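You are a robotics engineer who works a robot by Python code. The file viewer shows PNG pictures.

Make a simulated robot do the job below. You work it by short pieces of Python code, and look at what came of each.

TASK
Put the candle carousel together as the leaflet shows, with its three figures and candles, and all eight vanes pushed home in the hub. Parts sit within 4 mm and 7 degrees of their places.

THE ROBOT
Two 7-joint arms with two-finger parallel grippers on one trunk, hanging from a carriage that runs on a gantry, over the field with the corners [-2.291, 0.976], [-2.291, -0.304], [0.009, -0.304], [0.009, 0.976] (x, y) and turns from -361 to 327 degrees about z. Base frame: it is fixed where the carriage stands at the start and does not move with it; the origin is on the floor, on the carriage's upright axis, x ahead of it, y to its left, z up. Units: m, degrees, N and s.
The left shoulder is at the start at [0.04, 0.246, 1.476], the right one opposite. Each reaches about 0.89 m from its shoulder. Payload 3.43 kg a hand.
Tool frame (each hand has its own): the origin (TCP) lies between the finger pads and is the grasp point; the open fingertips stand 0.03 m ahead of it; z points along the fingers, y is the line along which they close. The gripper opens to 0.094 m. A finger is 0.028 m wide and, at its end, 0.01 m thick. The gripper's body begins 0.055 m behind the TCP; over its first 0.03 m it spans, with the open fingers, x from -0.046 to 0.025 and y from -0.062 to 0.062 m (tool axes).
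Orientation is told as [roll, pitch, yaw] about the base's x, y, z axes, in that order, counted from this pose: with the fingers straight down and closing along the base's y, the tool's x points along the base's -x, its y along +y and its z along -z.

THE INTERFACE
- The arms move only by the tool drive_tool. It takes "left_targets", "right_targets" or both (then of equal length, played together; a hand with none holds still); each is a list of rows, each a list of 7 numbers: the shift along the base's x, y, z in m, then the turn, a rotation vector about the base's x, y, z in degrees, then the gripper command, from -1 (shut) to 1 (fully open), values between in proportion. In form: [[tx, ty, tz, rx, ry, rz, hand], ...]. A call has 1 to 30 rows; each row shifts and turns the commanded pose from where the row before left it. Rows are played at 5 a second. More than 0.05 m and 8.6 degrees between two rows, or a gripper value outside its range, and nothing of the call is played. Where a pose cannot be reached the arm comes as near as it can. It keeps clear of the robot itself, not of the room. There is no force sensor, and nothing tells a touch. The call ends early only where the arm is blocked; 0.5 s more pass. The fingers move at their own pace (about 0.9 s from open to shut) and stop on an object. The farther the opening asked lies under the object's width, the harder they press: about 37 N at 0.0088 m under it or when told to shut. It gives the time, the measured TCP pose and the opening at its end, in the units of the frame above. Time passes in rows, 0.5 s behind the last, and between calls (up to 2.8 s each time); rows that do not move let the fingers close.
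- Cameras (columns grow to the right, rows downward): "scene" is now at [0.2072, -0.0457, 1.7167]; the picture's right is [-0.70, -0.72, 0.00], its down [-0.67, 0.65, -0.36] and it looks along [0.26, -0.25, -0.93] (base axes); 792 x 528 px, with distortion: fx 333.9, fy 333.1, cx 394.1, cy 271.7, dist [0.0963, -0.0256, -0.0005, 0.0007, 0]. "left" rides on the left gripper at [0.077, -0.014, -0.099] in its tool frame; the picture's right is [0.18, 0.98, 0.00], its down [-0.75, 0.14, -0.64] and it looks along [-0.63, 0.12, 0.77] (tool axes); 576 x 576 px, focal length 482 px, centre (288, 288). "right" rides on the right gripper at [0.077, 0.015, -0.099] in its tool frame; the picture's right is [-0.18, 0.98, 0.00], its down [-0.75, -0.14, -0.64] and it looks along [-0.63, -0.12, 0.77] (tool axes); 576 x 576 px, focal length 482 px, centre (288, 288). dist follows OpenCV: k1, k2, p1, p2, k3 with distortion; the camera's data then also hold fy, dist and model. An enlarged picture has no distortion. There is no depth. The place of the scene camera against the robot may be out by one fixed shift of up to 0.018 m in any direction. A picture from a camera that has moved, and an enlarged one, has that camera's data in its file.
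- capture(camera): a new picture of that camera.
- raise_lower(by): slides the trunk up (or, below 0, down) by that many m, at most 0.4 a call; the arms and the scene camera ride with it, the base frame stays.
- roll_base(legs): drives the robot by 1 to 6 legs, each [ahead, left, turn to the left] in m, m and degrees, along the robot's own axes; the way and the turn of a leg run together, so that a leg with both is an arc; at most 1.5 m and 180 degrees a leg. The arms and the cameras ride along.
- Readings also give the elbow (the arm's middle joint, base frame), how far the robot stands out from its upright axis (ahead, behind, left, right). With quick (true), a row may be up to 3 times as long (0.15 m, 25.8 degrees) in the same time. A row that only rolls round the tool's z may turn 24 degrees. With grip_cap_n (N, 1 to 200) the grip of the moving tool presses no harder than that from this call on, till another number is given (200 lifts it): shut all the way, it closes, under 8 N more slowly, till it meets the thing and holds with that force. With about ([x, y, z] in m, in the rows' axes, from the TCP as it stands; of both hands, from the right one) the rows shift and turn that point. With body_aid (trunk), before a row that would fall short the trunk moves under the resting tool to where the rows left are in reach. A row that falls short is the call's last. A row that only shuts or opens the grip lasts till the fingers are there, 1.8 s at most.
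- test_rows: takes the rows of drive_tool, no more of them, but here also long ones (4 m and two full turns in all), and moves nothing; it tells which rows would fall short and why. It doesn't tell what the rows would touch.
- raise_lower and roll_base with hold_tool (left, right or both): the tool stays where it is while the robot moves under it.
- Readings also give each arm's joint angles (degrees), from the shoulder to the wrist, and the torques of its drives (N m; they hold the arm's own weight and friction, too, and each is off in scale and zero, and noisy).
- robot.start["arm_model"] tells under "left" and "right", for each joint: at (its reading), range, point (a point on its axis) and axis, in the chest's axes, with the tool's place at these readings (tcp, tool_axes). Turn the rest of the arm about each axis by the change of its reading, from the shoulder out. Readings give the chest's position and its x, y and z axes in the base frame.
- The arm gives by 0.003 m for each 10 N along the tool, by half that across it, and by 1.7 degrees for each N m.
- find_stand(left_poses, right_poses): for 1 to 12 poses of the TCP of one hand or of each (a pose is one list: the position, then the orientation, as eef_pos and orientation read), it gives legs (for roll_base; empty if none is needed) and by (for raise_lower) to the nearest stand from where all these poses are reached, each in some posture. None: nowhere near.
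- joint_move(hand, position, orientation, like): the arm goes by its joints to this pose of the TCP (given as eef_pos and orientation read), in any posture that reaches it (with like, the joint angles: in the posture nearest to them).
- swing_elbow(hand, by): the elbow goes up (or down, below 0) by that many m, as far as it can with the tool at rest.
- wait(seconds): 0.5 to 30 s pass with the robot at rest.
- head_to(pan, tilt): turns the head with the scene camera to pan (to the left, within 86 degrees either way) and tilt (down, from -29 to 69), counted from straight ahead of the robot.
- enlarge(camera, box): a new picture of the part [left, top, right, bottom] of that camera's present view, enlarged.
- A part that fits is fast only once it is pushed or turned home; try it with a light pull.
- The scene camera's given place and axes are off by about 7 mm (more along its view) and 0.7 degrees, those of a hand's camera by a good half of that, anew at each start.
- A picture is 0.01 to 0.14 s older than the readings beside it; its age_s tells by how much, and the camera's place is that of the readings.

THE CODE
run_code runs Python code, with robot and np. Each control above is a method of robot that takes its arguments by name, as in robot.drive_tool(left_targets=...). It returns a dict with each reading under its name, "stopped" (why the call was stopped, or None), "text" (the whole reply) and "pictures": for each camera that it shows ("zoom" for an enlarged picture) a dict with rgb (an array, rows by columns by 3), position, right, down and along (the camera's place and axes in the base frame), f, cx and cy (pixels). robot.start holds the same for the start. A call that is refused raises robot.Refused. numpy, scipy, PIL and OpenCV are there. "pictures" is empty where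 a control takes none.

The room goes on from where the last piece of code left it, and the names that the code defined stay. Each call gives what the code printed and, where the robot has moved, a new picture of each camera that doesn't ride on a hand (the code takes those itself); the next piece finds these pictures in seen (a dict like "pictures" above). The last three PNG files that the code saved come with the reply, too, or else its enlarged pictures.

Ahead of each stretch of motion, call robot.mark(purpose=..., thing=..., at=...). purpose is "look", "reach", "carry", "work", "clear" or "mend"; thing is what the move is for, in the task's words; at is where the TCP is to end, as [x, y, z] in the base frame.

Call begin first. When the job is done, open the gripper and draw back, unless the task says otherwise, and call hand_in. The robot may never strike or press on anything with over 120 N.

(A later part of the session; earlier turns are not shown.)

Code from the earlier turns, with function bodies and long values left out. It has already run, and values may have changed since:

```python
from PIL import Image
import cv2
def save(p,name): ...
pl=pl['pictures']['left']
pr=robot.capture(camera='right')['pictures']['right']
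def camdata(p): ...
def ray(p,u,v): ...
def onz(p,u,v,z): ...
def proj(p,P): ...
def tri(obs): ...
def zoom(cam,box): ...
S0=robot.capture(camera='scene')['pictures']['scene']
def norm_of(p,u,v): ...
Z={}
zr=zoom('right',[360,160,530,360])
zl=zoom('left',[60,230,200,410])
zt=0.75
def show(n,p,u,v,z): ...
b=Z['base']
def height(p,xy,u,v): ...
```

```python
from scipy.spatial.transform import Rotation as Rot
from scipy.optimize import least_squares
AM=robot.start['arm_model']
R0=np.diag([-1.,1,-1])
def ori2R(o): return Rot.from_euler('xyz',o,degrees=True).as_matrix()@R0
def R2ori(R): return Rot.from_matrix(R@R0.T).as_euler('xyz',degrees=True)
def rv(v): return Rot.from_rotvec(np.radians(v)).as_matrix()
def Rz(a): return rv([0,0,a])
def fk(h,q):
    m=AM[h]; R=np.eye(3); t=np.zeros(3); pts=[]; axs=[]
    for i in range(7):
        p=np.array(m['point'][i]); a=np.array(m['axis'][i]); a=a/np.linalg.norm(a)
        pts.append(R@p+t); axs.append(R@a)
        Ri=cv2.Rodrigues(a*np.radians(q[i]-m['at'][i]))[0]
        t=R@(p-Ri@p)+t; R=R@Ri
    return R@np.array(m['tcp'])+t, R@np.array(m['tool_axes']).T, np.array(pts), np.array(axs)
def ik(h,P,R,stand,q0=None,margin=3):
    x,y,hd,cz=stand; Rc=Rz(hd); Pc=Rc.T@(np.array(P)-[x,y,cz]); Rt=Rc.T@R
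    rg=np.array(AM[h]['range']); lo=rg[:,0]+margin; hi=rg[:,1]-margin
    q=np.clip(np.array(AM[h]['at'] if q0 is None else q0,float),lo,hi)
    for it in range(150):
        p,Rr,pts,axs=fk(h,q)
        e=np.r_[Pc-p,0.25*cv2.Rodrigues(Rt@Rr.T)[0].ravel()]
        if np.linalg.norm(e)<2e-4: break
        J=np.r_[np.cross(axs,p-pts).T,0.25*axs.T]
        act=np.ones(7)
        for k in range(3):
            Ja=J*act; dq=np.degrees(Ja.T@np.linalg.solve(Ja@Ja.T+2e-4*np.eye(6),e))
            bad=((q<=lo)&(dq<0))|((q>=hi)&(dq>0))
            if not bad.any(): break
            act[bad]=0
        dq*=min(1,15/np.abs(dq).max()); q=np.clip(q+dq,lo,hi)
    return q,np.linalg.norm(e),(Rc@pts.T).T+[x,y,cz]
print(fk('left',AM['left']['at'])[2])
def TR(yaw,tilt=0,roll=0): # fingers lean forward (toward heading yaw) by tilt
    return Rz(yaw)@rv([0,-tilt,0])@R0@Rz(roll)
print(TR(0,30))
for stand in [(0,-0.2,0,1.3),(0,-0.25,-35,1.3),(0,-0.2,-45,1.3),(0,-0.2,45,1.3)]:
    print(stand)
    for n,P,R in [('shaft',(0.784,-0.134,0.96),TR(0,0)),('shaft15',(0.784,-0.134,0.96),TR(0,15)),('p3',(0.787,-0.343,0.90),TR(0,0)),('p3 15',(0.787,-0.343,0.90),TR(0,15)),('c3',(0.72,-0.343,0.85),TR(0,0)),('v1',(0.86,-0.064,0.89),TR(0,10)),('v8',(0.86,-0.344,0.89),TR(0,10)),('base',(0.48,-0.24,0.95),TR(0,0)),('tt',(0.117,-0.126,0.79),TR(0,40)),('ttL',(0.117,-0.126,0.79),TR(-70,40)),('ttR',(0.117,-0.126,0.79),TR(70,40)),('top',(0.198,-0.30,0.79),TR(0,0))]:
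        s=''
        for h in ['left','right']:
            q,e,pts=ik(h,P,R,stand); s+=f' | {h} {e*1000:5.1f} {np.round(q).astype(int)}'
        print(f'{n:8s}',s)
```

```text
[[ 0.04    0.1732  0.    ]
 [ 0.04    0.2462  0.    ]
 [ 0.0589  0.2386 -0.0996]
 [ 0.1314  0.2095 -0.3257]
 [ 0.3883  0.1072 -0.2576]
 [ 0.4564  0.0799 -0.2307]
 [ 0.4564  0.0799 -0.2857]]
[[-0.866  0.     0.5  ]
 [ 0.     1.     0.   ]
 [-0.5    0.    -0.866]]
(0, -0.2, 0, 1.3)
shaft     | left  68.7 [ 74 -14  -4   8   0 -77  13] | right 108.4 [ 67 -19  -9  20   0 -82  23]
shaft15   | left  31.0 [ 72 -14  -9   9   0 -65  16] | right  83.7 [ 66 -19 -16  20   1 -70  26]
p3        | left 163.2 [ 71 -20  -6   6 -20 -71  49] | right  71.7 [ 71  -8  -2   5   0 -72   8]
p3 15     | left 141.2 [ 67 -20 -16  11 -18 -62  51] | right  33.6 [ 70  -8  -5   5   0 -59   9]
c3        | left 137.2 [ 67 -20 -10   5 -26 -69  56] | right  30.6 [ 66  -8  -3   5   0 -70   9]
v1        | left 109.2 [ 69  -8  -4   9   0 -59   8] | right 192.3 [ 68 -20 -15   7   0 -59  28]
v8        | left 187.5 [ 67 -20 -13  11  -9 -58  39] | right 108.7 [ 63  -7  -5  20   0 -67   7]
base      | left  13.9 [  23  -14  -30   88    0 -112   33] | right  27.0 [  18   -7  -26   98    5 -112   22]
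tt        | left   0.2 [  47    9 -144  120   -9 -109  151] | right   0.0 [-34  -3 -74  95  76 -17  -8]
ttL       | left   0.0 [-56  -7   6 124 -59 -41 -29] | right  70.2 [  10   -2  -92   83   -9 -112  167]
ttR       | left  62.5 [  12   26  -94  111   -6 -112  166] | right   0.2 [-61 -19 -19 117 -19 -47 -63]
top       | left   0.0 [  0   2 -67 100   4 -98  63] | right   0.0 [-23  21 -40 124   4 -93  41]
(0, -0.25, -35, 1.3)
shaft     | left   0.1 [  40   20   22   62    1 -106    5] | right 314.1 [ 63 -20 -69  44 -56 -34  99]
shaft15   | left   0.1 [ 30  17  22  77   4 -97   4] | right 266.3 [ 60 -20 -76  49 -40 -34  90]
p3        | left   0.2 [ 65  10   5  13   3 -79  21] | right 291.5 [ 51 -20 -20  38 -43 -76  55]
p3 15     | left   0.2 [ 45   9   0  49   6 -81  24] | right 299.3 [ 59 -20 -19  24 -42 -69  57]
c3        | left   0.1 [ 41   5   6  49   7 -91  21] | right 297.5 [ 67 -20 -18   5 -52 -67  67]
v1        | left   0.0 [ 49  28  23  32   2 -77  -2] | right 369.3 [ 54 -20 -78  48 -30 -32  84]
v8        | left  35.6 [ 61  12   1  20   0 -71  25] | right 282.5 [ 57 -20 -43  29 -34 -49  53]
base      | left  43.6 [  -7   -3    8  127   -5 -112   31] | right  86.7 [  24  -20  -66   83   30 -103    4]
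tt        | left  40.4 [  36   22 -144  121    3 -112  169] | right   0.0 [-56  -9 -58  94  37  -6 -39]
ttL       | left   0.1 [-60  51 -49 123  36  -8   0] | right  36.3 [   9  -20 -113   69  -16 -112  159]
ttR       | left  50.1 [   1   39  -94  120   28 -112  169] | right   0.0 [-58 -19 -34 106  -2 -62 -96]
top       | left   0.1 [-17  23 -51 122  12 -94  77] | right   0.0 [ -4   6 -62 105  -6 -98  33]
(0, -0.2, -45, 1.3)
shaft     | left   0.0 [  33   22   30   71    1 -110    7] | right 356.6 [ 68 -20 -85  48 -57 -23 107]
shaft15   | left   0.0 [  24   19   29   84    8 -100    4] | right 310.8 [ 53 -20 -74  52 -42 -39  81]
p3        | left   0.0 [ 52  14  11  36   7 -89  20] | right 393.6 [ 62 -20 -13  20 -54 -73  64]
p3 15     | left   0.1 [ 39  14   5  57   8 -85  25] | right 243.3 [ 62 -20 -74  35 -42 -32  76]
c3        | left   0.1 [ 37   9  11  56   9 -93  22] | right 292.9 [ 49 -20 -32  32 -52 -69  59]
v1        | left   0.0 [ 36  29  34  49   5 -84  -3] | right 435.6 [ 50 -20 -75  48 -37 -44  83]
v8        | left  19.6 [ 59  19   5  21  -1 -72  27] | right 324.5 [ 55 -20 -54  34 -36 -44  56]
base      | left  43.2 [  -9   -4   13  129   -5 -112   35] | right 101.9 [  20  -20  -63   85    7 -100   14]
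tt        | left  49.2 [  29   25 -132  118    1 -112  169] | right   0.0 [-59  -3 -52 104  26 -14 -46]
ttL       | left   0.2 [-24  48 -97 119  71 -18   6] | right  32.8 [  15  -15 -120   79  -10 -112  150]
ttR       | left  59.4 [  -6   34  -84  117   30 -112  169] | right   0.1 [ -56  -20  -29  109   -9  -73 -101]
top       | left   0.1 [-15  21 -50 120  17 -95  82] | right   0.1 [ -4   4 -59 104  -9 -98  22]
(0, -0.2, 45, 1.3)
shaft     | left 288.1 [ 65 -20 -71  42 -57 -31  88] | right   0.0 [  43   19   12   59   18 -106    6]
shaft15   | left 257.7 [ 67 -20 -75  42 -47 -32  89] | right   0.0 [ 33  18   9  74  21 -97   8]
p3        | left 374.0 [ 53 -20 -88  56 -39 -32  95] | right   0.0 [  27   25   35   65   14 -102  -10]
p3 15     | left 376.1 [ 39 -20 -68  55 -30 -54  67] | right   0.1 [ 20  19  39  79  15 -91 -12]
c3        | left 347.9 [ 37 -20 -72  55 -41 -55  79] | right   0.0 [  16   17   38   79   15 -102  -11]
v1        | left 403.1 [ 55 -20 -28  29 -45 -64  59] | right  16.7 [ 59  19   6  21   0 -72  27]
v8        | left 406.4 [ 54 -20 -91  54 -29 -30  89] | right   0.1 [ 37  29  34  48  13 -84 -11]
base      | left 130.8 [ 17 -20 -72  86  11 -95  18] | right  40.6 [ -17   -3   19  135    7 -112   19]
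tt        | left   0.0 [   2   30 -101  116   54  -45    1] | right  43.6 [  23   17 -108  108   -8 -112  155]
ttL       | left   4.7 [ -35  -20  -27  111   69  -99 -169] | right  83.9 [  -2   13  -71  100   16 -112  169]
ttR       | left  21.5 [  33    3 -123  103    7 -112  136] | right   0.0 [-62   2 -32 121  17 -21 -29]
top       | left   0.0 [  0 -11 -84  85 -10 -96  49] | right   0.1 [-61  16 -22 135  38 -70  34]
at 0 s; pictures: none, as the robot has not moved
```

```python
import time
def vaneR(az,pitch=30,alpha=0):
    r=np.array([np.cos(np.radians(az)),np.sin(np.radians(az)),0]); t=np.array([-r[1],r[0],0]); w=t*np.cos(np.radians(pitch))+np.array([0,0,1])*np.sin(np.radians(pitch))
    z=-r; x=w; y=np.cross(z,x); R=np.stack([x,y,z],1)
    return R@rv([0,-alpha,0])
print(TR(0,0).T@TR(0,15), rv([0,-15,0]))
C=np.array([0.48,-0.24,0])
def rad(az): return np.array([np.cos(np.radians(az)),np.sin(np.radians(az)),0])
tasks=[('shaft',(0.784,-0.134,1.0),TR(0,10)),('p3',(0.787,-0.343,0.89),TR(0,10)),('p3u',(0.787,-0.343,1.0),TR(0,10)),('c3',(0.72,-0.343,0.85),TR(0,10)),('v1',(0.86,-0.064,0.89),TR(0,20)),('v8',(0.86,-0.344,0.89),TR(0,20)),('v8u',(0.86,-0.344,0.93),TR(0,20)),('base',(0.48,-0.24,1.03),TR(0,10)),('pil',(0.40,-0.27,0.95),TR(0,10)),('pil2',(0.49,-0.157,0.95),TR(0,10))]
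for az in [45,90,135]:
    tasks.append((f'vi{az}',C+rad(az)*0.17+[0,0,0.98],vaneR(az,30,20)))
t0=time.time()
for y0 in [-0.3,-0.2]:
  for hd in [-30,-45,-60]:
    for cz in [1.35,1.42,1.476]:
        s=''
        for n,P,R in tasks:
            q,e,pts=ik('left',P,R,(0,y0,hd,cz),q0=[20,30,10,80,0,-90,0],margin=2); s+=f' {n}:{e*1000:3.0f}'
        print(y0,hd,cz,s)
print(time.time()-t0)
```

```text
[[ 0.9659  0.     -0.2588]
 [ 0.      1.      0.    ]
 [ 0.2588  0.      0.9659]] [[ 0.9659 -0.     -0.2588]
 [ 0.      1.     -0.    ]
 [ 0.2588  0.      0.9659]]
-0.3 -30 1.35  shaft:  0 p3:  0 p3u:  0 c3:  0 v1:  0 v8: 31 v8u: 17 base: 24 pil:  0 pil2:  0 vi45: 87 vi90:149 vi135:175
-0.3 -30 1.42  shaft:  0 p3: 23 p3u:  0 c3:  0 v1: 27 v8: 59 v8u: 42 base:  0 pil:  0 pil2:  0 vi45: 40 vi90:125 vi135: 99
-0.3 -30 1.476  shaft:  0 p3: 49 p3u:  0 c3: 22 v1: 55 v8: 85 v8u: 66 base:  0 pil:  0 pil2:  0 vi45: 49 vi90: 95 vi135: 89
-0.3 -45 1.35  shaft:  0 p3:  0 p3u:  0 c3:  0 v1:  0 v8:  0 v8u:  0 base: 20 pil:  0 pil2:  0 vi45:121 vi90:186 vi135:140
-0.3 -45 1.42  shaft:  0 p3:  0 p3u:  0 c3:  0 v1:  0 v8: 12 v8u:  0 base:  0 pil:  0 pil2:  0 vi45: 71 vi90:155 vi135:135
-0.3 -45 1.476  shaft:  0 p3:  3 p3u:  0 c3:  0 v1: 26 v8: 40 v8u: 20 base:  0 pil:  0 pil2:  0 vi45: 33 vi90:123 vi135:128
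-0.3 -60 1.35  shaft:  0 p3:  0 p3u:  0 c3:  0 v1:  0 v8:  0 v8u:  0 base: 36 pil: 20 pil2:  0 vi45:143 vi90:210 vi135:171
-0.3 -60 1.42  shaft:  0 p3:  0 p3u:  0 c3:  0 v1:  0 v8:  0 v8u:  0 base:  0 pil:  0 pil2:  0 vi45: 92 vi90:178 vi135:167
-0.3 -60 1.476  shaft:  0 p3:  0 p3u:  0 c3:  0 v1:  7 v8:  3 v8u:  0 base:  0 pil:  0 pil2:  0 vi45: 53 vi90: 88 vi135:164
-0.2 -30 1.35  shaft:  0 p3: 32 p3u:  1 c3:  0 v1:  0 v8: 63 v8u: 53 base: 28 pil:  0 pil2:  0 vi45: 70 vi90:110 vi135:187
-0.2 -30 1.42  shaft:  0 p3: 58 p3u: 20 c3: 31 v1: 27 v8: 91 v8u: 75 base:  0 pil:  0 pil2:  0 vi45: 23 vi90: 88 vi135:212
-0.2 -30 1.476  shaft:  0 p3: 80 p3u: 38 c3: 60 v1: 54 v8:117 v8u: 99 base:  0 pil:  0 pil2:  0 vi45:  2 vi90: 65 vi135: 81
-0.2 -45 1.35  shaft:  0 p3:  0 p3u:  0 c3:  0 v1:  0 v8: 14 v8u:  0 base: 28 pil:  0 pil2:  0 vi45:111 vi90:141 vi135:208
-0.2 -45 1.42  shaft:  0 p3:  8 p3u:  0 c3:  0 v1:  0 v8: 43 v8u: 26 base:  0 pil:  0 pil2:  0 vi45: 61 vi90:121 vi135:119
-0.2 -45 1.476  shaft:  0 p3: 35 p3u:  0 c3: 12 v1: 17 v8: 69 v8u: 50 base:  0 pil:  0 pil2:  0 vi45: 18 vi90: 97 vi135:117
-0.2 -60 1.35  shaft:  0 p3:  0 p3u:  0 c3:  0 v1:  0 v8:  0 v8u:  0 base: 24 pil:  0 pil2:  0 vi45:138 vi90:175 vi135:148
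-0.2 -60 1.42  shaft:  0 p3:  0 p3u:  0 c3:  0 v1:  0 v8:  0 v8u:  0 base:  0 pil:  0 pil2:  0 vi45: 86 vi90:151 vi135:148
-0.2 -60 1.476  shaft:  0 p3:  0 p3u:  0 c3:  0 v1:  0 v8: 29 v8u:  8 base:  0 pil:  0 pil2:  0 vi45: 41 vi90:124 vi135:  0
3.832273244857788
at 0 s; pictures: none, as the robot has not moved
```

```python
rng=np.random.default_rng(0)
def ikm(h,P,R,stand,n=14,margin=2):
    rg=np.array(AM[h]['range']); sols=[]; best=9
    for i in range(n):
        q0=np.array([rng.uniform(-50,90),rng.uniform(0,100),rng.uniform(-80,80),rng.uniform(40,130),rng.uniform(-60,60),rng.uniform(-100,60),rng.uniform(-120,120)])
        q,e,pts=ik(h,P,R,stand,q0,margin); best=min(best,e)
        if e<1e-3: sols.append((min(np.minimum(q-rg[:,0],rg[:,1]-q)),q,pts))
    sols.sort(key=lambda s:-s[0]); return sols,best
for stand in [(0,-0.25,-55,1.42),(0,-0.15,-60,1.36)]:
  print(stand)
  for az in [0,20,45,70,90,135,180,225]:
    for al in [20,45]:
        sols,best=ikm('left',C+rad(az)*0.15+[0,0,0.98],vaneR(az,30,al),stand)
        print(az,al,len(sols),round(best*1000),(np.round(sols[0][1]).astype(int),sols[0][2][3]) if sols else '')
```

```text
(0, -0.25, -55, 1.42)
0 20 0 21 
0 45 7 0 (array([  56,   63, -112,   43,  -44,   93,  107]), array([ 0.5423, -0.0905,  1.3093]))
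20 20 4 0 (array([  43,   62, -108,   35,  -18,  109,  130]), array([ 0.5264, -0.0745,  1.2778]))
20 45 11 0 (array([-14,  77, -33,  66, -19,  74, 136]), array([0.4943, 0.0435, 1.3261]))
45 20 11 0 (array([-14,  72, -33,  55, -47,  89, 112]), array([0.4817, 0.044 , 1.2965]))
45 45 11 0 (array([   8,   82, -101,   73,   75,   38, -162]), array([0.4987, 0.0457, 1.3451]))
70 20 9 0 (array([-53,  41,  33,  76, -59,  61, 114]), array([0.316 , 0.14  , 1.2522]))
70 45 5 0 (array([-43,  10,  61,  95, -69,  22, 117]), array([0.1713, 0.0819, 1.169 ]))
90 20 7 0 (array([ -55,   68,  -43,   87,   81,   32, -170]), array([0.4142, 0.1216, 1.3171]))
90 45 3 0 (array([-62,  -1,  43, 112, -28,  22, 132]), array([0.0731, 0.1057, 1.242 ]))
135 20 2 0 (array([-59,  33, -35, 111,  80,  15, 155]), array([0.2263, 0.1514, 1.247 ]))
135 45 7 0 (array([-61,  12, -23, 122,  72,   2, 135]), array([0.1109, 0.12  , 1.2344]))
180 20 0 5 
code9:33: RuntimeWarning: divide by zero encountered in scalar divide
  dq*=min(1,15/np.abs(dq).max()); q=np.clip(q+dq,lo,hi)
180 45 0 67 
225 20 0 106 
225 45 0 37 
(0, -0.15, -60, 1.36)
0 20 3 0 (array([  64,   56, -126,   37,   -9,  113,  142]), array([ 0.5548, -0.0862,  1.2515]))
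0 45 6 0 (array([ 57,  70, -94,  54, -62,  80, 104]), array([ 0.56  , -0.0125,  1.2789]))
20 20 4 0 (array([  19,   70,  -68,   51,   46,  101, -158]), array([0.5284, 0.0429, 1.2268]))
20 45 5 0 (array([-38,  72,  12,  78, -45,  59, 129]), array([0.4955, 0.1321, 1.2625]))
45 20 8 0 (array([ -27,   81,  -44,   73,   65,   67, -154]), array([0.5126, 0.1167, 1.283 ]))
45 45 9 0 (array([-51,  38,  45,  97, -54,  34, 132]), array([0.339 , 0.2089, 1.1827]))
70 20 9 0 (array([-49,  25,  50,  97, -66,  41, 126]), array([0.2689, 0.2034, 1.1495]))
70 45 3 0 (array([-44,   2,  61, 115, -62,  13, 132]), array([0.156 , 0.1516, 1.1062]))
90 20 3 0 (array([-56,   2,  51, 114, -50,  32, 132]), array([0.1302, 0.1878, 1.1526]))
90 45 1 0 (array([-47, -21,  59, 128, -49,   5, 130]), array([0.0352, 0.0886, 1.1276]))
135 20 6 0 (array([-55,  29, -39, 127,  80,  11, 136]), array([0.2419, 0.2173, 1.1652]))
135 45 3 0 (array([-56,  -1, -27, 134,  73,   3, 113]), array([0.0846, 0.1575, 1.1462]))
180 20 0 43 
180 45 0 126 
225 20 0 62 
225 45 0 28
at 0 s; pictures: none, as the robot has not moved
```

```python
def ik(h,P,R,stand,q0=None,margin=3,nit=60,center=0.0):
    x,y,hd,cz=stand; Rc=Rz(hd); Pc=Rc.T@(np.array(P)-[x,y,cz]); Rt=Rc.T@R
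    rg=np.array(AM[h]['range']); lo=rg[:,0]+margin; hi=rg[:,1]-margin
    q=np.clip(np.array(AM[h]['at'] if q0 is None else q0,float),lo,hi)
    for it in range(nit):
        p,Rr,pts,axs=fk(h,q)
        e=np.r_[Pc-p,0.25*cv2.Rodrigues(Rt@Rr.T)[0].ravel()]
        if np.linalg.norm(e)<2e-4: break
        J=np.r_[np.cross(axs,p-pts).T,0.25*axs.T]
        act=np.ones(7)
        for k in range(3):
            Ja=J*act; dq=np.degrees(Ja.T@np.linalg.solve(Ja@Ja.T+2e-4*np.eye(6),e))
            bad=((q<=lo)&(dq<0))|((q>=hi)&(dq>0))
            if not bad.any(): break
            act[bad]=0
        m=np.abs(dq).max()
        if m<0.01: break
        dq*=min(1,20/m); q=np.clip(q+dq,lo,hi)
    return q,np.linalg.norm(e),(Rc@pts.T).T+[x,y,cz]
def sweep(h,stand,pitch,al,az0=70,n=6):
    sols,best=ikm(h,C+rad(az0)*0.13+[0,0,0.98],vaneR(az0,pitch,al),stand,n=n,margin=3)
    res=[]
    for m,q,pts in sols[:4]:
        rngs=[]
        for sg in (-1,1):
            qq=q; az=az0
            while abs(az-az0)<180:
                q2,e,_=ik(h,C+rad(az+sg*10)*0.13+[0,0,0.98],vaneR(az+sg*10,pitch,al),stand,qq,nit=20)
                if e>1e-3 or np.abs(q2-qq).max()>35: break
                qq=q2; az+=sg*10
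            rngs.append(az)
        res.append((rngs[1]-rngs[0],rngs,np.round(q).astype(int).tolist()))
    return max(res) if res else None
t0=time.time()
for stand in [(0,-0.2,-45,1.3),(0,-0.2,-60,1.4),(0,-0.1,-60,1.3),(0,-0.1,-75,1.35),(0,-0.3,-20,1.25),(0,-0.3,-45,1.42)]:
  for al in [15,30,45]:
    e8=ik('left',(0.86,-0.344,0.885),TR(0,al),stand,[40,20,10,50,0,-70,0])[1]; e1=ik('left',(0.86,-0.064,0.885),TR(0,al),stand,[40,20,10,50,0,-70,0])[1]
    print(stand,al,round(e1*1000),round(e8*1000),sweep('left',stand,30,al),sweep('left',stand,210,al))
print(time.time()-t0)
```

```text
(0, -0.2, -45, 1.3) 15 0 26 (20, [60, 80], [-62, 103, -26, 99, 76, 39, -161]) (130, [70, 200], [-32, 76, -14, 86, 12, 88, -6])
(0, -0.2, -45, 1.3) 30 0 0 (90, [-10, 80], [89, 116, -140, 116, 12, 36, 169]) (140, [70, 210], [14, 77, -60, 76, -10, 104, -28])
(0, -0.2, -45, 1.3) 45 0 0 (130, [-40, 90], [74, 114, -134, 125, 24, 16, 169]) None
(0, -0.2, -60, 1.4) 15 0 2 (80, [40, 120], [-53, 35, 38, 84, -60, 56, 118]) (130, [60, 190], [-25, 69, -29, 63, -46, 102, -75])
(0, -0.2, -60, 1.4) 30 0 0 (80, [30, 110], [-52, 19, 49, 96, -59, 37, 124]) None
(0, -0.2, -60, 1.4) 45 0 0 (80, [20, 100], [-32, -3, 74, 104, -81, 8, 118]) None
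(0, -0.1, -60, 1.3) 15 0 2 (60, [10, 70], [-2, 97, -86, 108, 71, 33, -169]) (150, [40, 190], [-26, 77, -42, 82, 81, 71, 39])
(0, -0.1, -60, 1.3) 30 0 0 (70, [30, 100], [-46, 15, 55, 120, -58, 20, 144]) (140, [60, 200], [-30, 75, -11, 81, -39, 97, -54])
(0, -0.1, -60, 1.3) 45 0 0 (130, [-50, 80], [63, 113, -139, 130, 45, 5, 169]) (150, [70, 220], [-1, 76, -46, 75, -10, 110, -35])
(0, -0.1, -75, 1.35) 15 0 0 (80, [20, 100], [-46, 11, 66, 96, -81, 38, 120]) (80, [40, 120], [-56, 57, 18, 73, -76, 92, -92])
(0, -0.1, -75, 1.35) 30 0 0 (80, [10, 90], [-54, 2, 62, 111, -58, 30, 133]) (140, [60, 200], [-47, 72, -11, 71, -45, 110, -79])
(0, -0.1, -75, 1.35) 45 0 0 (80, [0, 80], [-62, -4, 54, 122, -37, 18, 139]) None
(0, -0.3, -20, 1.25) 15 27 52 (50, [70, 120], [2, 61, -2, 89, -69, 52, 137]) (160, [60, 220], [49, 66, -85, 72, 24, 99, 18])
(0, -0.3, -20, 1.25) 30 0 24 (60, [50, 110], [-6, 42, 26, 99, -81, 24, 142]) None
(0, -0.3, -20, 1.25) 45 0 0 (70, [30, 100], [-30, 55, 26, 116, -45, 19, 158]) None
(0, -0.3, -45, 1.42) 15 5 30 (80, [60, 140], [-42, 57, 11, 72, -50, 71, 119]) (130, [70, 200], [-5, 64, -48, 51, 10, 109, -19])
(0, -0.3, -45, 1.42) 30 0 0 (80, [50, 130], [-35, 31, 46, 77, -81, 33, 108]) None
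(0, -0.3, -45, 1.42) 45 0 0 (90, [30, 120], [-31, 13, 61, 91, -81, 13, 113]) None
3.124269485473633
at 0 s; pictures: none, as the robot has not moved
```

```python
st=(0,-0.2,-55,1.41)
def rep(h,n,P,R,st,nn=8):
    sols,best=ikm(h,P,R,st,n=nn)
    print(n,len(sols),round(best*1000),(np.round(sols[0][1]).astype(int),np.round(sols[0][2][3],2)) if sols else '')
for yaw in [-180,-135,-110,-90,-60,-30,0,45,90]:
    rep('left',f'ttpick {yaw}',(0.117,-0.126,0.795),TR(yaw,42),st)
for yaw in [-135,-110,-90,-60,-30,0]:
    rep('left',f'ttplace {yaw}',(0.48,-0.24,0.83),TR(yaw,42),st); rep('left',f'   tthigh {yaw}',(0.48,-0.24,1.04),TR(yaw,42),st)
for yaw in [-60,-30,0,30]:
    rep('left',f'base vert {yaw}',(0.48,-0.24,1.03),TR(yaw,0),st)
rep('left','shaft',(0.784,-0.134,1.0),TR(0,0),st); rep('left','p3',(0.787,-0.343,0.9),TR(0,0),st);rep('left','c3',(0.72,-0.343,0.85),TR(0,0),st)
za=zoom('scene',[160,290,310,440]); save(za,'a.png')
zb=zoom('scene',[370,100,510,230]); save(zb,'b.png')
```

```text
ttpick -180 6 0 (array([-18,  47, -52, 102, -49, -18, -27]), array([0.38, 0.09, 1.17]))
ttpick -135 5 0 (array([-14,  56, -83, 105,  10,  -5,  -2]), array([0.41, 0.1 , 1.2 ]))
ttpick -110 6 0 (array([-16,  51, -94, 101,  39,  -6,  11]), array([0.39, 0.1 , 1.18]))
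ttpick -90 6 0 (array([-23,  43, -91,  97,  54,  -8,  18]), array([0.34, 0.12, 1.16]))
ttpick -60 4 0 (array([-45,  27, -63,  92,  59,  -3,  21]), array([0.21, 0.15, 1.18]))
ttpick -30 5 0 (array([-57,   3, -40,  89,  57,   6,  24]), array([0.07, 0.13, 1.2 ]))
ttpick 0 6 0 (array([-49,  -6, -43,  82,  77,  -6,  42]), array([0.04, 0.07, 1.17]))
ttpick 45 0 2 
ttpick 90 5 0 (array([  40,    7, -125,   88,  -76,  -15,  -31]), array([ 0.36, -0.25,  1.14]))
ttplace -135 7 0 (array([ -6,  55, -22,  77, -59,  14,  -6]), array([0.45, 0.06, 1.2 ]))
   tthigh -135 7 0 (array([ 19,  97, -58, 116, -31,  27,  32]), array([0.51, 0.09, 1.43]))
ttplace -110 5 0 (array([ -8,  69, -47,  92, -13,  14,  31]), array([0.48, 0.08, 1.27]))
   tthigh -110 7 0 (array([-21, 112, -42, 125,  11,  12,  58]), array([0.52, 0.04, 1.5 ]))
ttplace -90 6 0 (array([ 11,  73, -81,  97,  15,   0,  53]), array([0.5 , 0.07, 1.28]))
   tthigh -90 6 0 (array([  82,  109, -126,  132,  -15,   -5,   58]), array([0.44, 0.17, 1.4 ]))
ttplace -60 8 0 (array([  30,   68, -113,  102,   38,  -28,   74]), array([0.51, 0.03, 1.27]))
   tthigh -60 7 0 (array([-40,  15,  37, 138, -60, -39,  53]), array([0.21, 0.12, 1.15]))
ttplace -30 7 0 (array([-24,  47, -39, 105,  37, -42,  54]), array([0.37, 0.11, 1.18]))
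   tthigh -30 3 0 (array([-21,  81, -46, 142,  48, -66,  63]), array([0.49, 0.1 , 1.33]))
ttplace 0 7 0 (array([-22,  20, -26,  99,  62, -49,  32]), array([0.25, 0.05, 1.1 ]))
   tthigh 0 8 0 (array([ -24,   26,    7,  138,  -67, -101,  129]), array([0.3 , 0.07, 1.12]))
base vert -60 4 0 (array([-55, 113,  21, 129, -53, -10, 135]), array([ 0.55, -0.02,  1.47]))
base vert -30 0 20 
base vert 0 1 0 (array([ 104,  -21,  131,  129,   54,  -11, -135]), array([ 0.33, -0.41,  1.47]))
base vert 30 3 0 (array([ 104,  -21,  131,  129,   54,  -11, -105]), array([ 0.33, -0.41,  1.47]))
shaft 7 0 (array([  21,   24,   45,   72,    5, -103,    1]), array([ 0.43, -0.11,  1.14]))
p3 6 0 (array([ 45,  27,  16,  23, -21, -73,  44]), array([ 0.49, -0.19,  1.22]))
c3 5 0 (array([ 29,  14,  25,  47,   5, -79,  22]), array([ 0.41, -0.19,  1.14]))
at 0 s; pictures: a.png, b.png
```

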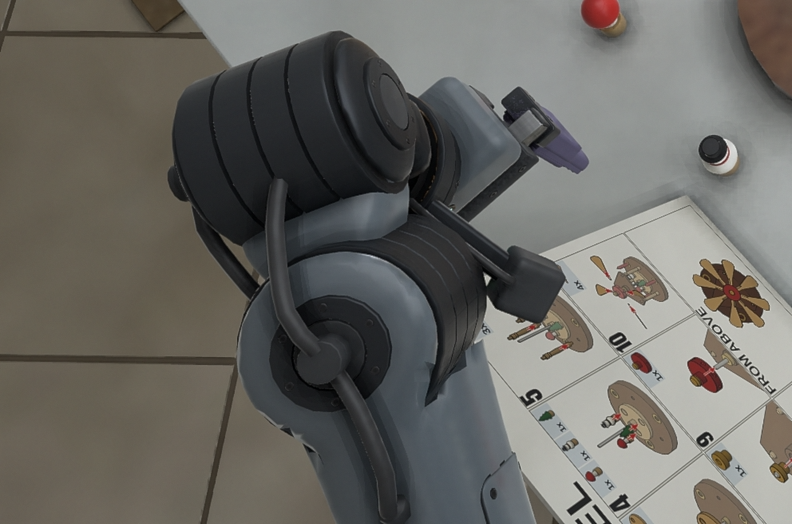

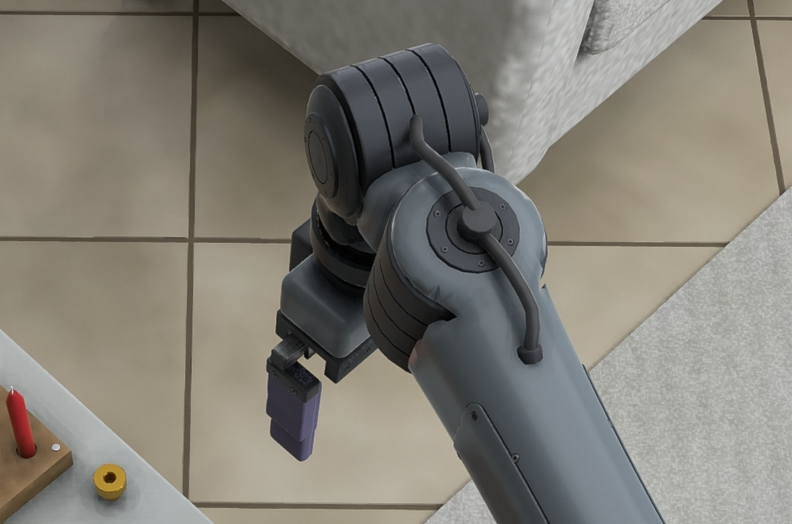

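```python
def shoulder(h,st): return Rz(st[2])@np.array([0.04,0.2462 if h=='left' else -0.2462,0])+[st[0],st[1],st[3]]
T=[('shaft',(0.784,-0.134,0.96)),('p3',(0.787,-0.343,0.895)),('c3',(0.72,-0.343,0.845)),('baseHi',(0.48,-0.24,1.04)),('base',(0.48,-0.24,1.0)),('pil',(0.40,-0.272,0.95)),('pil2',(0.49,-0.157,0.95))]
for y0 in [-0.3,-0.2,-0.1]:
  for hd in [-40,-55,-70]:
    for cz in [1.43,1.476]:
      st=(0,y0,hd,cz); s=''
      for tilt in [0,15]:
        s+=' ||'
        for n,P in T:
            d=np.array(P)-shoulder('left',st); yaw=np.degrees(np.arctan2(d[1],d[0]))
            q,e,pts=ik('left',P,TR(yaw,tilt),st,q0=[20,20,0,80,0,-90,0],margin=1); s+=f' {n}:{e*1000:2.0f}'
      print(y0,hd,cz,s)
```

```text
-0.3 -40 1.43  || shaft: 0 p3:21 c3: 0 baseHi:12 base: 0 pil: 0 pil2: 0 || shaft: 0 p3: 0 c3: 0 baseHi: 0 base: 0 pil: 0 pil2: 0
-0.3 -40 1.476  || shaft: 0 p3:43 c3:21 baseHi: 0 base: 0 pil: 0 pil2: 0 || shaft: 0 p3: 3 c3: 0 baseHi: 0 base: 0 pil: 0 pil2: 0
-0.3 -55 1.43  || shaft: 0 p3: 0 c3: 0 baseHi: 7 base: 0 pil: 0 pil2: 0 || shaft: 0 p3: 0 c3: 0 baseHi: 0 base: 0 pil: 0 pil2: 0
-0.3 -55 1.476  || shaft: 0 p3: 0 c3: 0 baseHi: 0 base: 0 pil: 0 pil2: 0 || shaft: 0 p3: 0 c3: 0 baseHi: 0 base: 0 pil: 0 pil2: 0
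-0.3 -70 1.43  || shaft: 0 p3: 0 c3: 0 baseHi: 3 base: 0 pil: 0 pil2: 0 || shaft: 0 p3: 0 c3: 0 baseHi: 0 base: 0 pil: 0 pil2: 0
-0.3 -70 1.476  || shaft: 0 p3: 0 c3: 0 baseHi: 0 base: 0 pil: 0 pil2: 0 || shaft: 0 p3: 0 c3: 0 baseHi: 0 base: 3 pil: 0 pil2: 0
-0.2 -40 1.43  || shaft: 0 p3:52 c3:28 baseHi:13 base: 0 pil: 0 pil2: 0 || shaft: 0 p3:15 c3: 0 baseHi: 0 base: 0 pil: 0 pil2: 0
-0.2 -40 1.476  || shaft: 0 p3:73 c3:53 baseHi: 0 base: 0 pil: 0 pil2: 0 || shaft: 0 p3:38 c3:20 baseHi: 0 base: 0 pil: 0 pil2: 0
-0.2 -55 1.43  || shaft: 0 p3: 3 c3: 0 baseHi:11 base: 0 pil: 0 pil2: 0 || shaft: 0 p3: 0 c3: 0 baseHi: 0 base: 0 pil: 0 pil2: 0
-0.2 -55 1.476  || shaft: 0 p3:31 c3: 6 baseHi: 0 base: 0 pil: 0 pil2: 0 || shaft: 0 p3: 0 c3: 0 baseHi: 0 base: 0 pil: 0 pil2: 0
-0.2 -70 1.43  || shaft: 0 p3: 0 c3: 0 baseHi: 5 base: 0 pil: 0 pil2: 0 || shaft: 0 p3: 0 c3: 0 baseHi: 0 base: 0 pil: 0 pil2: 2
-0.2 -70 1.476  || shaft: 0 p3: 0 c3: 0 baseHi: 0 base: 0 pil: 0 pil2: 0 || shaft: 0 p3: 0 c3: 0 baseHi: 0 base: 0 pil: 0 pil2: 0
-0.1 -40 1.43  || shaft: 0 p3:93 c3:71 baseHi: 8 base: 0 pil: 0 pil2: 0 || shaft: 0 p3:58 c3:37 baseHi: 0 base: 0 pil: 0 pil2: 0
-0.1 -40 1.476  || shaft: 3 p3:113 c3:94 baseHi: 0 base: 0 pil: 0 pil2: 0 || shaft: 0 p3:79 c3:62 baseHi: 0 base: 0 pil: 0 pil2: 0
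-0.1 -55 1.43  || shaft: 0 p3:47 c3:24 baseHi:13 base: 0 pil: 0 pil2: 0 || shaft: 0 p3: 4 c3: 0 baseHi: 0 base: 0 pil: 0 pil2: 0
-0.1 -55 1.476  || shaft: 0 p3:69 c3:49 baseHi: 0 base: 0 pil: 0 pil2: 0 || shaft: 0 p3:32 c3:16 baseHi: 0 base: 0 pil: 0 pil2: 0
-0.1 -70 1.43  || shaft: 0 p3: 2 c3: 0 baseHi:11 base: 0 pil: 0 pil2: 0 || shaft: 0 p3: 0 c3: 0 baseHi: 0 base: 0 pil: 0 pil2: 0
-0.1 -70 1.476  || shaft: 0 p3:32 c3: 7 baseHi: 0 base: 0 pil: 0 pil2: 0 || shaft: 0 p3: 0 c3: 0 baseHi: 0 base: 0 pil: 0 pil2: 0
at 0 s; pictures: none, as the robot has not moved
```

```python
robot.mark(purpose='reach',thing='shaft',at=[0.784,-0.134,0.97])
r=robot.roll_base(legs=[[0,-0.27,0],[0,0,-60]]); print(r['text'])
r=robot.head_to(pan=84,tilt=62); print(r['text']); print(r.keys(), list(r['pictures'].keys()))
```

```text
clock: 4.5
left_eef_pos: [0.2844, -0.6372, 1.0556]
left_orientation: [0.1, -0.1, -62.0]
left_opening: 0.0937
left_joint angles: [10.8, -4.3, -21.4, 98.6, -0.1, -110.2, 21.9]
left_joint torques: [10.84, -3.94, 1.44, 9.15, 0.06, 0.14, -0.15]
left_elbow: [0.2456, -0.2893, 1.1483]
right_eef_pos: [-0.1563, -0.9179, 1.0034]
right_orientation: [0.1, -0.1, -62.0]
right_opening: 0.0942
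right_joint angles: [16.8, 7.0, 21.5, 81.4, 1.9, -99.6, -24.4]
right_joint torques: [14.99, 6.97, -0.11, 10.09, 0.06, -0.04, 0.08]
right_elbow: [-0.1878, -0.5593, 1.1634]
trunk travel left (down, up): [-0.629, 0.152]
robot x, y, heading: [-0.0003, -0.2732, -61.9]
stands out: [0.548, 0.094, 0.307, 0.502]
chest position: [-0.0008, -0.2717, 1.4768]
chest axes: [[0.469, -0.8832, -0.0001], [0.8832, 0.469, -0.0003], [0.0003, 0.0, 1.0]]
head pan, tilt: [-44.1, 68.6]
clock: 7.0
left_eef_pos: [0.2848, -0.6371, 1.0557]
left_orientation: [0.0, -0.1, -62.0]
left_opening: 0.0937
left_joint angles: [10.7, -4.3, -21.3, 98.6, -0.1, -110.1, 21.8]
left_joint torques: [11.26, -3.89, 1.15, 8.84, 0.08, 0.09, -0.09]
left_elbow: [0.2469, -0.2893, 1.1504]
right_eef_pos: [-0.1558, -0.9179, 1.0033]
right_orientation: [0.1, 0.0, -62.0]
right_opening: 0.0942
right_joint angles: [16.8, 7.1, 21.4, 81.4, 1.9, -99.6, -24.4]
right_joint torques: [15.38, 7.15, 0.35, 10.58, 0.01, -0.05, -0.03]
right_elbow: [-0.1878, -0.5593, 1.1634]
trunk travel left (down, up): [-0.629, 0.152]
robot x, y, heading: [-0.0003, -0.2732, -61.9]
stands out: [0.549, 0.094, 0.308, 0.502]
chest position: [-0.0006, -0.2717, 1.4768]
chest axes: [[0.4691, -0.8832, 0.0], [0.8832, 0.4691, 0.0], [0.0, 0.0, 1.0]]
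head pan, tilt: [84.0, 62.1]
dict_keys(['stopped', 'text', 'clock', 'left_eef_pos', 'left_orientation', 'left_opening', 'left_joint angles', 'left_joint torques', 'left_elbow', 'right_eef_pos', 'right_orientation', 'right_opening', 'right_joint angles', 'right_joint torques', 'right_elbow', 'trunk travel left (down, up)', 'robot x, y, heading', 'stands out', 'chest position', 'chest axes', 'head pan, tilt', 'pictures']) []
at 7 s; pictures: scene
```

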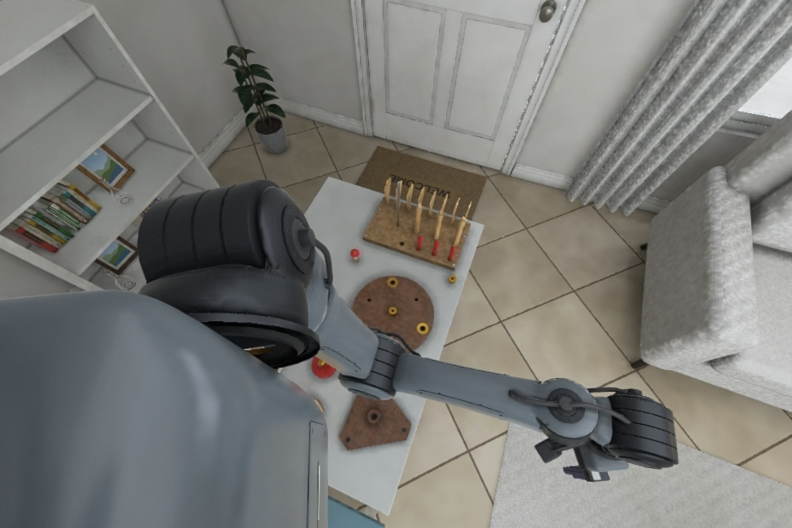

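```python
from scipy.ndimage import map_coordinates, gaussian_filter
ST=r
S1=robot.capture(camera='scene')['pictures']['scene']; print(camdata(S1))
def zat(cam,P,full=None,k=6.0):
    full=full or robot.capture(camera=cam)['pictures'][cam]
    u,v=proj(full,P)[0]; H,W=full['rgb'].shape[:2]; w,h=W/k,H/k
    l=min(max(u-w/2,0),W-w); t=min(max(v-h/2,0),H-h)
    return zoom(cam,[l,t,l+w,t+h])
Z1={}
Z1['base']=zat('scene',[0.48,-0.24,0.78],S1); Z1['rack']=zat('scene',[0.78,-0.2,0.85],S1); Z1['top']=zat('scene',[0.21,-0.28,0.76],S1)
Z1['rackR']=zat('scene',[0.70,-0.3,0.78],S1); Z1['mush']=zat('scene',[0.66,-0.08,0.78],S1)
for k,n in zip(['base','rack','top'],'abc'): save(Z1[k],n+'.png'); print(camdata(Z1[k]))
def sample(p,uv):
    if '_g' not in p: p['_g']=gaussian_filter(p['rgb'].astype(np.float32),(1.0,1.0,0))
    return np.stack([map_coordinates(p['_g'][...,c],[uv[...,1]-PO,uv[...,0]-PO],order=1,mode='nearest') for c in range(3)],-1)
PO=0.5  # pixel centres lie at +0.5
def camdata(p): return {k:v for k,v in p.items() if k not in('rgb','_g')}
def circ(p,uv,z,r,s=None,arc=(0,360),n=90,fixr=False,pol=0):
    X=onz(p,*uv,z); s=s or 0.3*r
    an=np.radians(np.linspace(arc[0],arc[1],n,endpoint=False)); D=np.stack([np.cos(an),np.sin(an),0*an],-1)
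    for it in range(3):
        t=np.linspace(-s,s,41); P=X+D[:,None,:]*(r+t)[None,:,None]
        I=sample(p,proj(p,P.reshape(-1,3)).reshape(n,41,2)); G=np.gradient(I,axis=1)
        g=np.linalg.norm(G,axis=-1) if pol==0 else pol*G.sum(-1)
        k=np.clip(g.argmax(1),1,39); i=np.arange(n); a,b,c=g[i,k-1],g[i,k],g[i,k+1]
        off=np.clip(0.5*(a-c)/np.minimum(a-2*b+c,-1e-9),-1,1); tt=t[k]+off*(t[1]-t[0])
        E=X+D*(r+tt)[:,None]
        f=lambda w:(np.linalg.norm(E[:,:2]-w[:2],axis=1)-(r if fixr else w[2]))*1000
        so=least_squares(f,[X[0],X[1],r],loss='cauchy',f_scale=0.15)
        X=np.array([so.x[0],so.x[1],z]); r=r if fixr else so.x[2]; s=max(s*0.6,0.0006)
    uvc=proj(p,X)[0]
    p.setdefault('_ov',[]).append(proj(p,E))
    return dict(uv=uvc,X=X,r=r,mad=np.median(np.abs(f(so.x))))
def camdata(p): return {k:v for k,v in p.items() if k!='rgb' and k[0]!='_'}
def over(p,name,scale=1):
    im=cv2.resize(p['rgb'].copy(),None,fx=scale,fy=scale,interpolation=cv2.INTER_CUBIC)
    for E in p.get('_ov',[]):
        for u,v in E:
            if np.isfinite(u) and abs(u)<1e4 and abs(v)<1e4: cv2.circle(im,(int(u*scale),int(v*scale)),0 if scale==1 else 1,(0,255,255),-1)
    Image.fromarray(im).save(name)
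```

```text
{'position': array([ 0.1458, -0.3842,  1.7249]), 'right': array([ 0.374 , -0.9274,  0.    ]), 'down': array([-0.8193, -0.3304, -0.4685]), 'along': array([ 0.4345,  0.1752, -0.8835]), 'f': 333.9, 'cx': 394.1, 'cy': 271.7, 'fy': 333.1, 'dist': array([ 0.0963, -0.0256, -0.0005,  0.0007,  0.    ]), 'model': 'radial', 'age_s': 0.043}
{'position': array([ 0.1458, -0.3842,  1.7249]), 'right': array([ 0.374 , -0.9274,  0.    ]), 'down': array([-0.8193, -0.3304, -0.4685]), 'along': array([ 0.4345,  0.1752, -0.8835]), 'f': 1993.6, 'cx': 413.1, 'cy': 22.6, 'age_s': 0.043}
{'position': array([ 0.1458, -0.3842,  1.7249]), 'right': array([ 0.374 , -0.9274,  0.    ]), 'down': array([-0.8193, -0.3304, -0.4685]), 'along': array([ 0.4345,  0.1752, -0.8835]), 'f': 1999.0, 'cx': 274.3, 'cy': 575.3, 'age_s': 0.043}
{'position': array([ 0.1458, -0.3842,  1.7249]), 'right': array([ 0.374 , -0.9274,  0.    ]), 'down': array([-0.8193, -0.3304, -0.4685]), 'along': array([ 0.4345,  0.1752, -0.8835]), 'f': 2026.9, 'cx': 559.8, 'cy': -556.7, 'age_s': 0.043}
at 7 s; pictures: a.png, b.png, c.png
```

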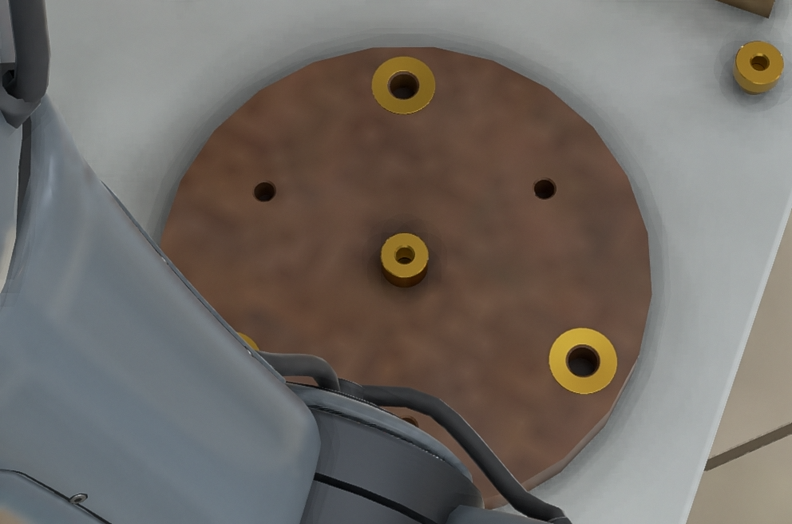

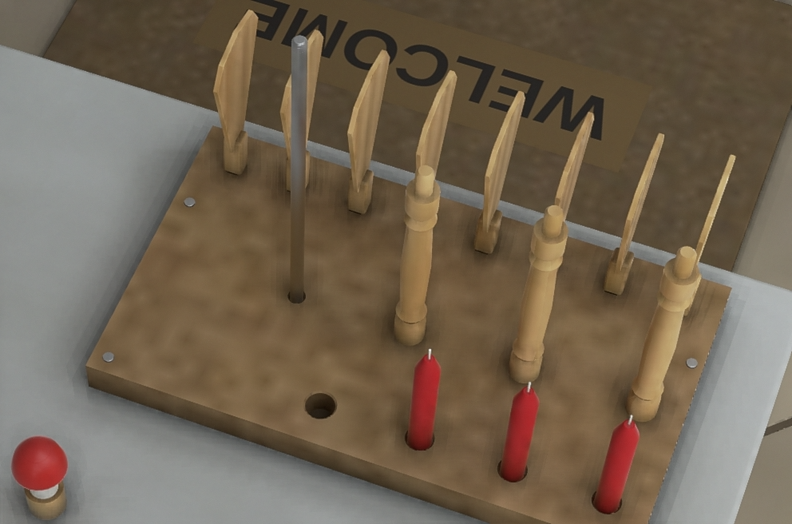

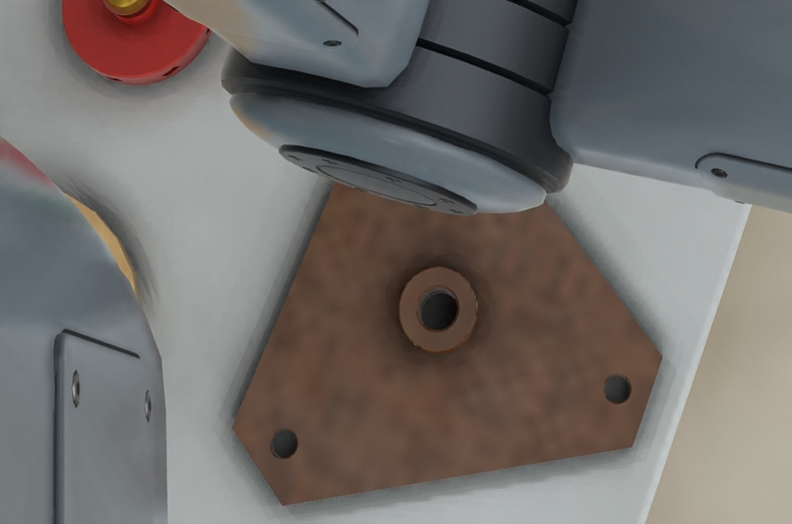

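```python
def Rof(r,h): return ori2R(r[h+'_orientation'])
def Pof(r,h): return np.array(r[h+'_eef_pos'],float)
def camR(p): 
    M=np.stack([p['right'],p['down'],p['along']],1); u,s,vt=np.linalg.svd(M); return u@vt
MNT={}
for h,p in [('left',pl),('right',pr)]:
    Rt=Rof(robot.start,h); MNT[h]=(Rt.T@(p['position']-Pof(robot.start,h)),Rt.T@camR(p)); print(MNT[h])
def vcam(h,P,R):
    Rc=R@MNT[h][1]; return dict(position=np.array(P)+R@MNT[h][0],right=Rc[:,0],down=Rc[:,1],along=Rc[:,2],f=481.8,cx=288,cy=288)
STAND=(-0.0005,-0.272,-62,1.4765)
for P,R in [((0.385,-0.50,1.02),TR(75,27)),((0.39,-0.51,1.0),TR(78,28)),((0.36,-0.50,1.0),TR(72,28))]:
    vc=vcam('right',P,R); print(vc['position'],vc['along'])
    print(np.round(proj(vc,[[.48,-.24,.79],[.48,-.24,1.0],[.466,-.341,.775],[.399,-.178,.775],[.573,-.2,.775],[.40,-.272,.92],[.545,-.29,.92],[.49,-.157,.92],[.784,-.134,.96]])).astype(int).tolist())
    q,e,pts=ik('right',P,R,STAND,ST['right_joint angles']); print(np.round(q),e,pts[3],pts[5])
CMD={h:[Pof(ST,h),Rof(ST,h),1.0] for h in ['left','right']}
def g_of(w): return float(np.clip(w/0.094*2-1,-1,1))
def rows_of(h,poses):
    P,R,g=CMD[h]; rows=[]
    for P2,R2,g2 in poses:
        rows.append([float(x) for x in np.r_[np.array(P2)-P,np.degrees(Rot.from_matrix(R2@R.T).as_rotvec()),g2]]); P,R=np.array(P2,float),R2
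    return rows
def path(h,wps,v=0.045,w=8.0,n=None,ease=True,start=None,rnd=0.0):
    # wps: list of (P,R,g); straight legs, corners rounded, eased ends
    P0,R0_,g0=start or CMD[h]; K=[(np.array(P0,float),R0_,g0)]
    for P,R,g in wps: K.append((K[-1][0] if P is None else np.array(P,float),K[-1][1] if R is None else R,K[-1][2] if g is None else g))
    L=[max(np.linalg.norm(b[0]-a[0])/v,np.degrees(Rot.from_matrix(b[1]@a[1].T).magnitude())/w,1e-6) for a,b in zip(K[:-1],K[1:])]
    cum=np.r_[0,np.cumsum(L)]; tot=cum[-1]
    if n is None: n=int(np.ceil(tot+(1.5 if ease else 0)))
    wt=np.ones(n)
    if ease and n>=4: wt[0]=0.55; wt[-1]=0.35; wt[-2]=0.7
    elif ease and n>=2: wt[-1]=0.6
    s=np.cumsum(wt)/wt.sum()*tot; out=[]
    for x in s:
        i=min(np.searchsorted(cum,x-1e-9)-1,len(L)-1); i=max(i,0); t=min((x-cum[i])/L[i],1); a,b=K[i],K[i+1]
        out.append((a[0]+(b[0]-a[0])*t,Rot.from_rotvec(Rot.from_matrix(b[1]@a[1].T).as_rotvec()*t).as_matrix()@a[1],float(a[2]+(b[2]-a[2])*t)))
    return out
def test(left=None,right=None):
    kw={}
    if left: kw['left_targets']=rows_of('left',left)
    if right: kw['right_targets']=rows_of('right',right)
    t=robot.test_rows(**kw); print(t['text'])
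LOG=[]
def status(r,hs=('left',)):
    for h in hs:
        print(h,'pos',Pof(r,h),'ori',r[h+'_orientation'],'open',r[h+'_opening'],'err mm',np.round((Pof(r,h)-CMD[h][0])*1000,1),'rot err',np.round(np.degrees(Rot.from_matrix(Rof(r,h)@CMD[h][1].T).as_rotvec()),2),'q',r[h+'_joint angles'],'elbow',r[h+'_elbow'],'chest z',r['chest position'][2],'t',r['clock'])
def go(left=None,right=None,quiet=False,**kw):
    global ST
    n=max(len(left or []),len(right or []))
    for i in range(0,n,30):
        k=dict(kw); hs=[]
        for h,ps in [('left',left),('right',right)]:
            if ps:
                ps=list(ps)+[ps[-1]]*(n-len(ps)); k[h+'_targets']=rows_of(h,ps[i:i+30]); hs.append((h,ps[i:i+30][-1]))
        ST=robot.drive_tool(**k); LOG.append(ST['text'])
        for h,e in hs: CMD[h]=[np.array(e[0],float),e[1],e[2]]
        if ST['stopped']:
            print('STOPPED',ST['text'])
            for h,e in hs: CMD[h]=[Pof(ST,h),Rof(ST,h),e[2]]
            raise RuntimeError('stopped')
    if not quiet: status(ST,[h for h,e in hs])
    return ST
OBS=(np.array([0.385,-0.505,1.005]),TR(76,28),1.0)
pR=path('right',[((0.15,-0.78,1.01),TR(0,14),1),OBS],n=26)
pL=path('left',[((0.42,-0.28,1.03),TR(-20,0),1)],n=14)
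test(left=pL+[pL[-1]]*12,right=pR)
```

```text
(array([ 0.0761, -0.0133, -0.0998]), array([[ 0.1834, -0.7548, -0.6298],
       [ 0.983 ,  0.1421,  0.116 ],
       [ 0.0019, -0.6404,  0.7681]]))
(array([ 0.0778,  0.0154, -0.0988]), array([[-0.1846, -0.7538, -0.6306],
       [ 0.9828, -0.1416, -0.1185],
       [ 0.    , -0.6416,  0.767 ]]))
[ 0.3406 -0.6063  1.0727] [ 0.35    0.8484 -0.3971]
[[289, 181], [311, 397], [252, 95], [383, 176], [228, 215], [382, 268], [207, 304], [324, 331], [114, 414]]
[  18.  -20.  -56.   76.   81. -112. -156.] 0.10011099543309461 [-0.0222 -0.4571  1.188 ] [ 0.2668 -0.5522  1.2279]
[ 0.351  -0.6194  1.0507] [ 0.3065  0.8722 -0.3812]
[[284, 197], [305, 418], [251, 114], [376, 193], [219, 226], [379, 293], [201, 323], [315, 347], [98, 425]]
[  72.  -20. -116.   48.  -51.   25.   25.] 0.028135761806516134 [ 0.0599 -0.6028  1.3489] [ 0.3374 -0.5981  1.1691]
[ 0.3098 -0.6047  1.0507] [ 0.396   0.8354 -0.3812]
[[282, 199], [303, 418], [237, 120], [378, 189], [226, 230], [370, 292], [199, 327], [322, 346], [123, 426]]
[  16.  -20.  -53.   75.   81. -112. -157.] 0.08573757043053326 [-0.0271 -0.4499  1.1843] [ 0.2579 -0.5609  1.2092]
left hand would fall short: row 13 (row 13: the arm would meet the robot's body; short by 0.021 m and 2.0 degrees; another posture of the arm reaches the last pose; with body_aid the robot looks for a place from which the rows are in reach)
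right hand would fall short: row 11, 12, 13, 14, 15, 16, 17, 18, 19, 20, 21, 22, 23, 24, 25, 26 (row 11: the arm would meet the robot's body; short by 0.01 m and 2.0 degrees; the last pose is in reach with the trunk moved by -0.05 m; with body_aid the robot looks for a place from which the rows are in reach)
at 7 s; pictures: scene
```

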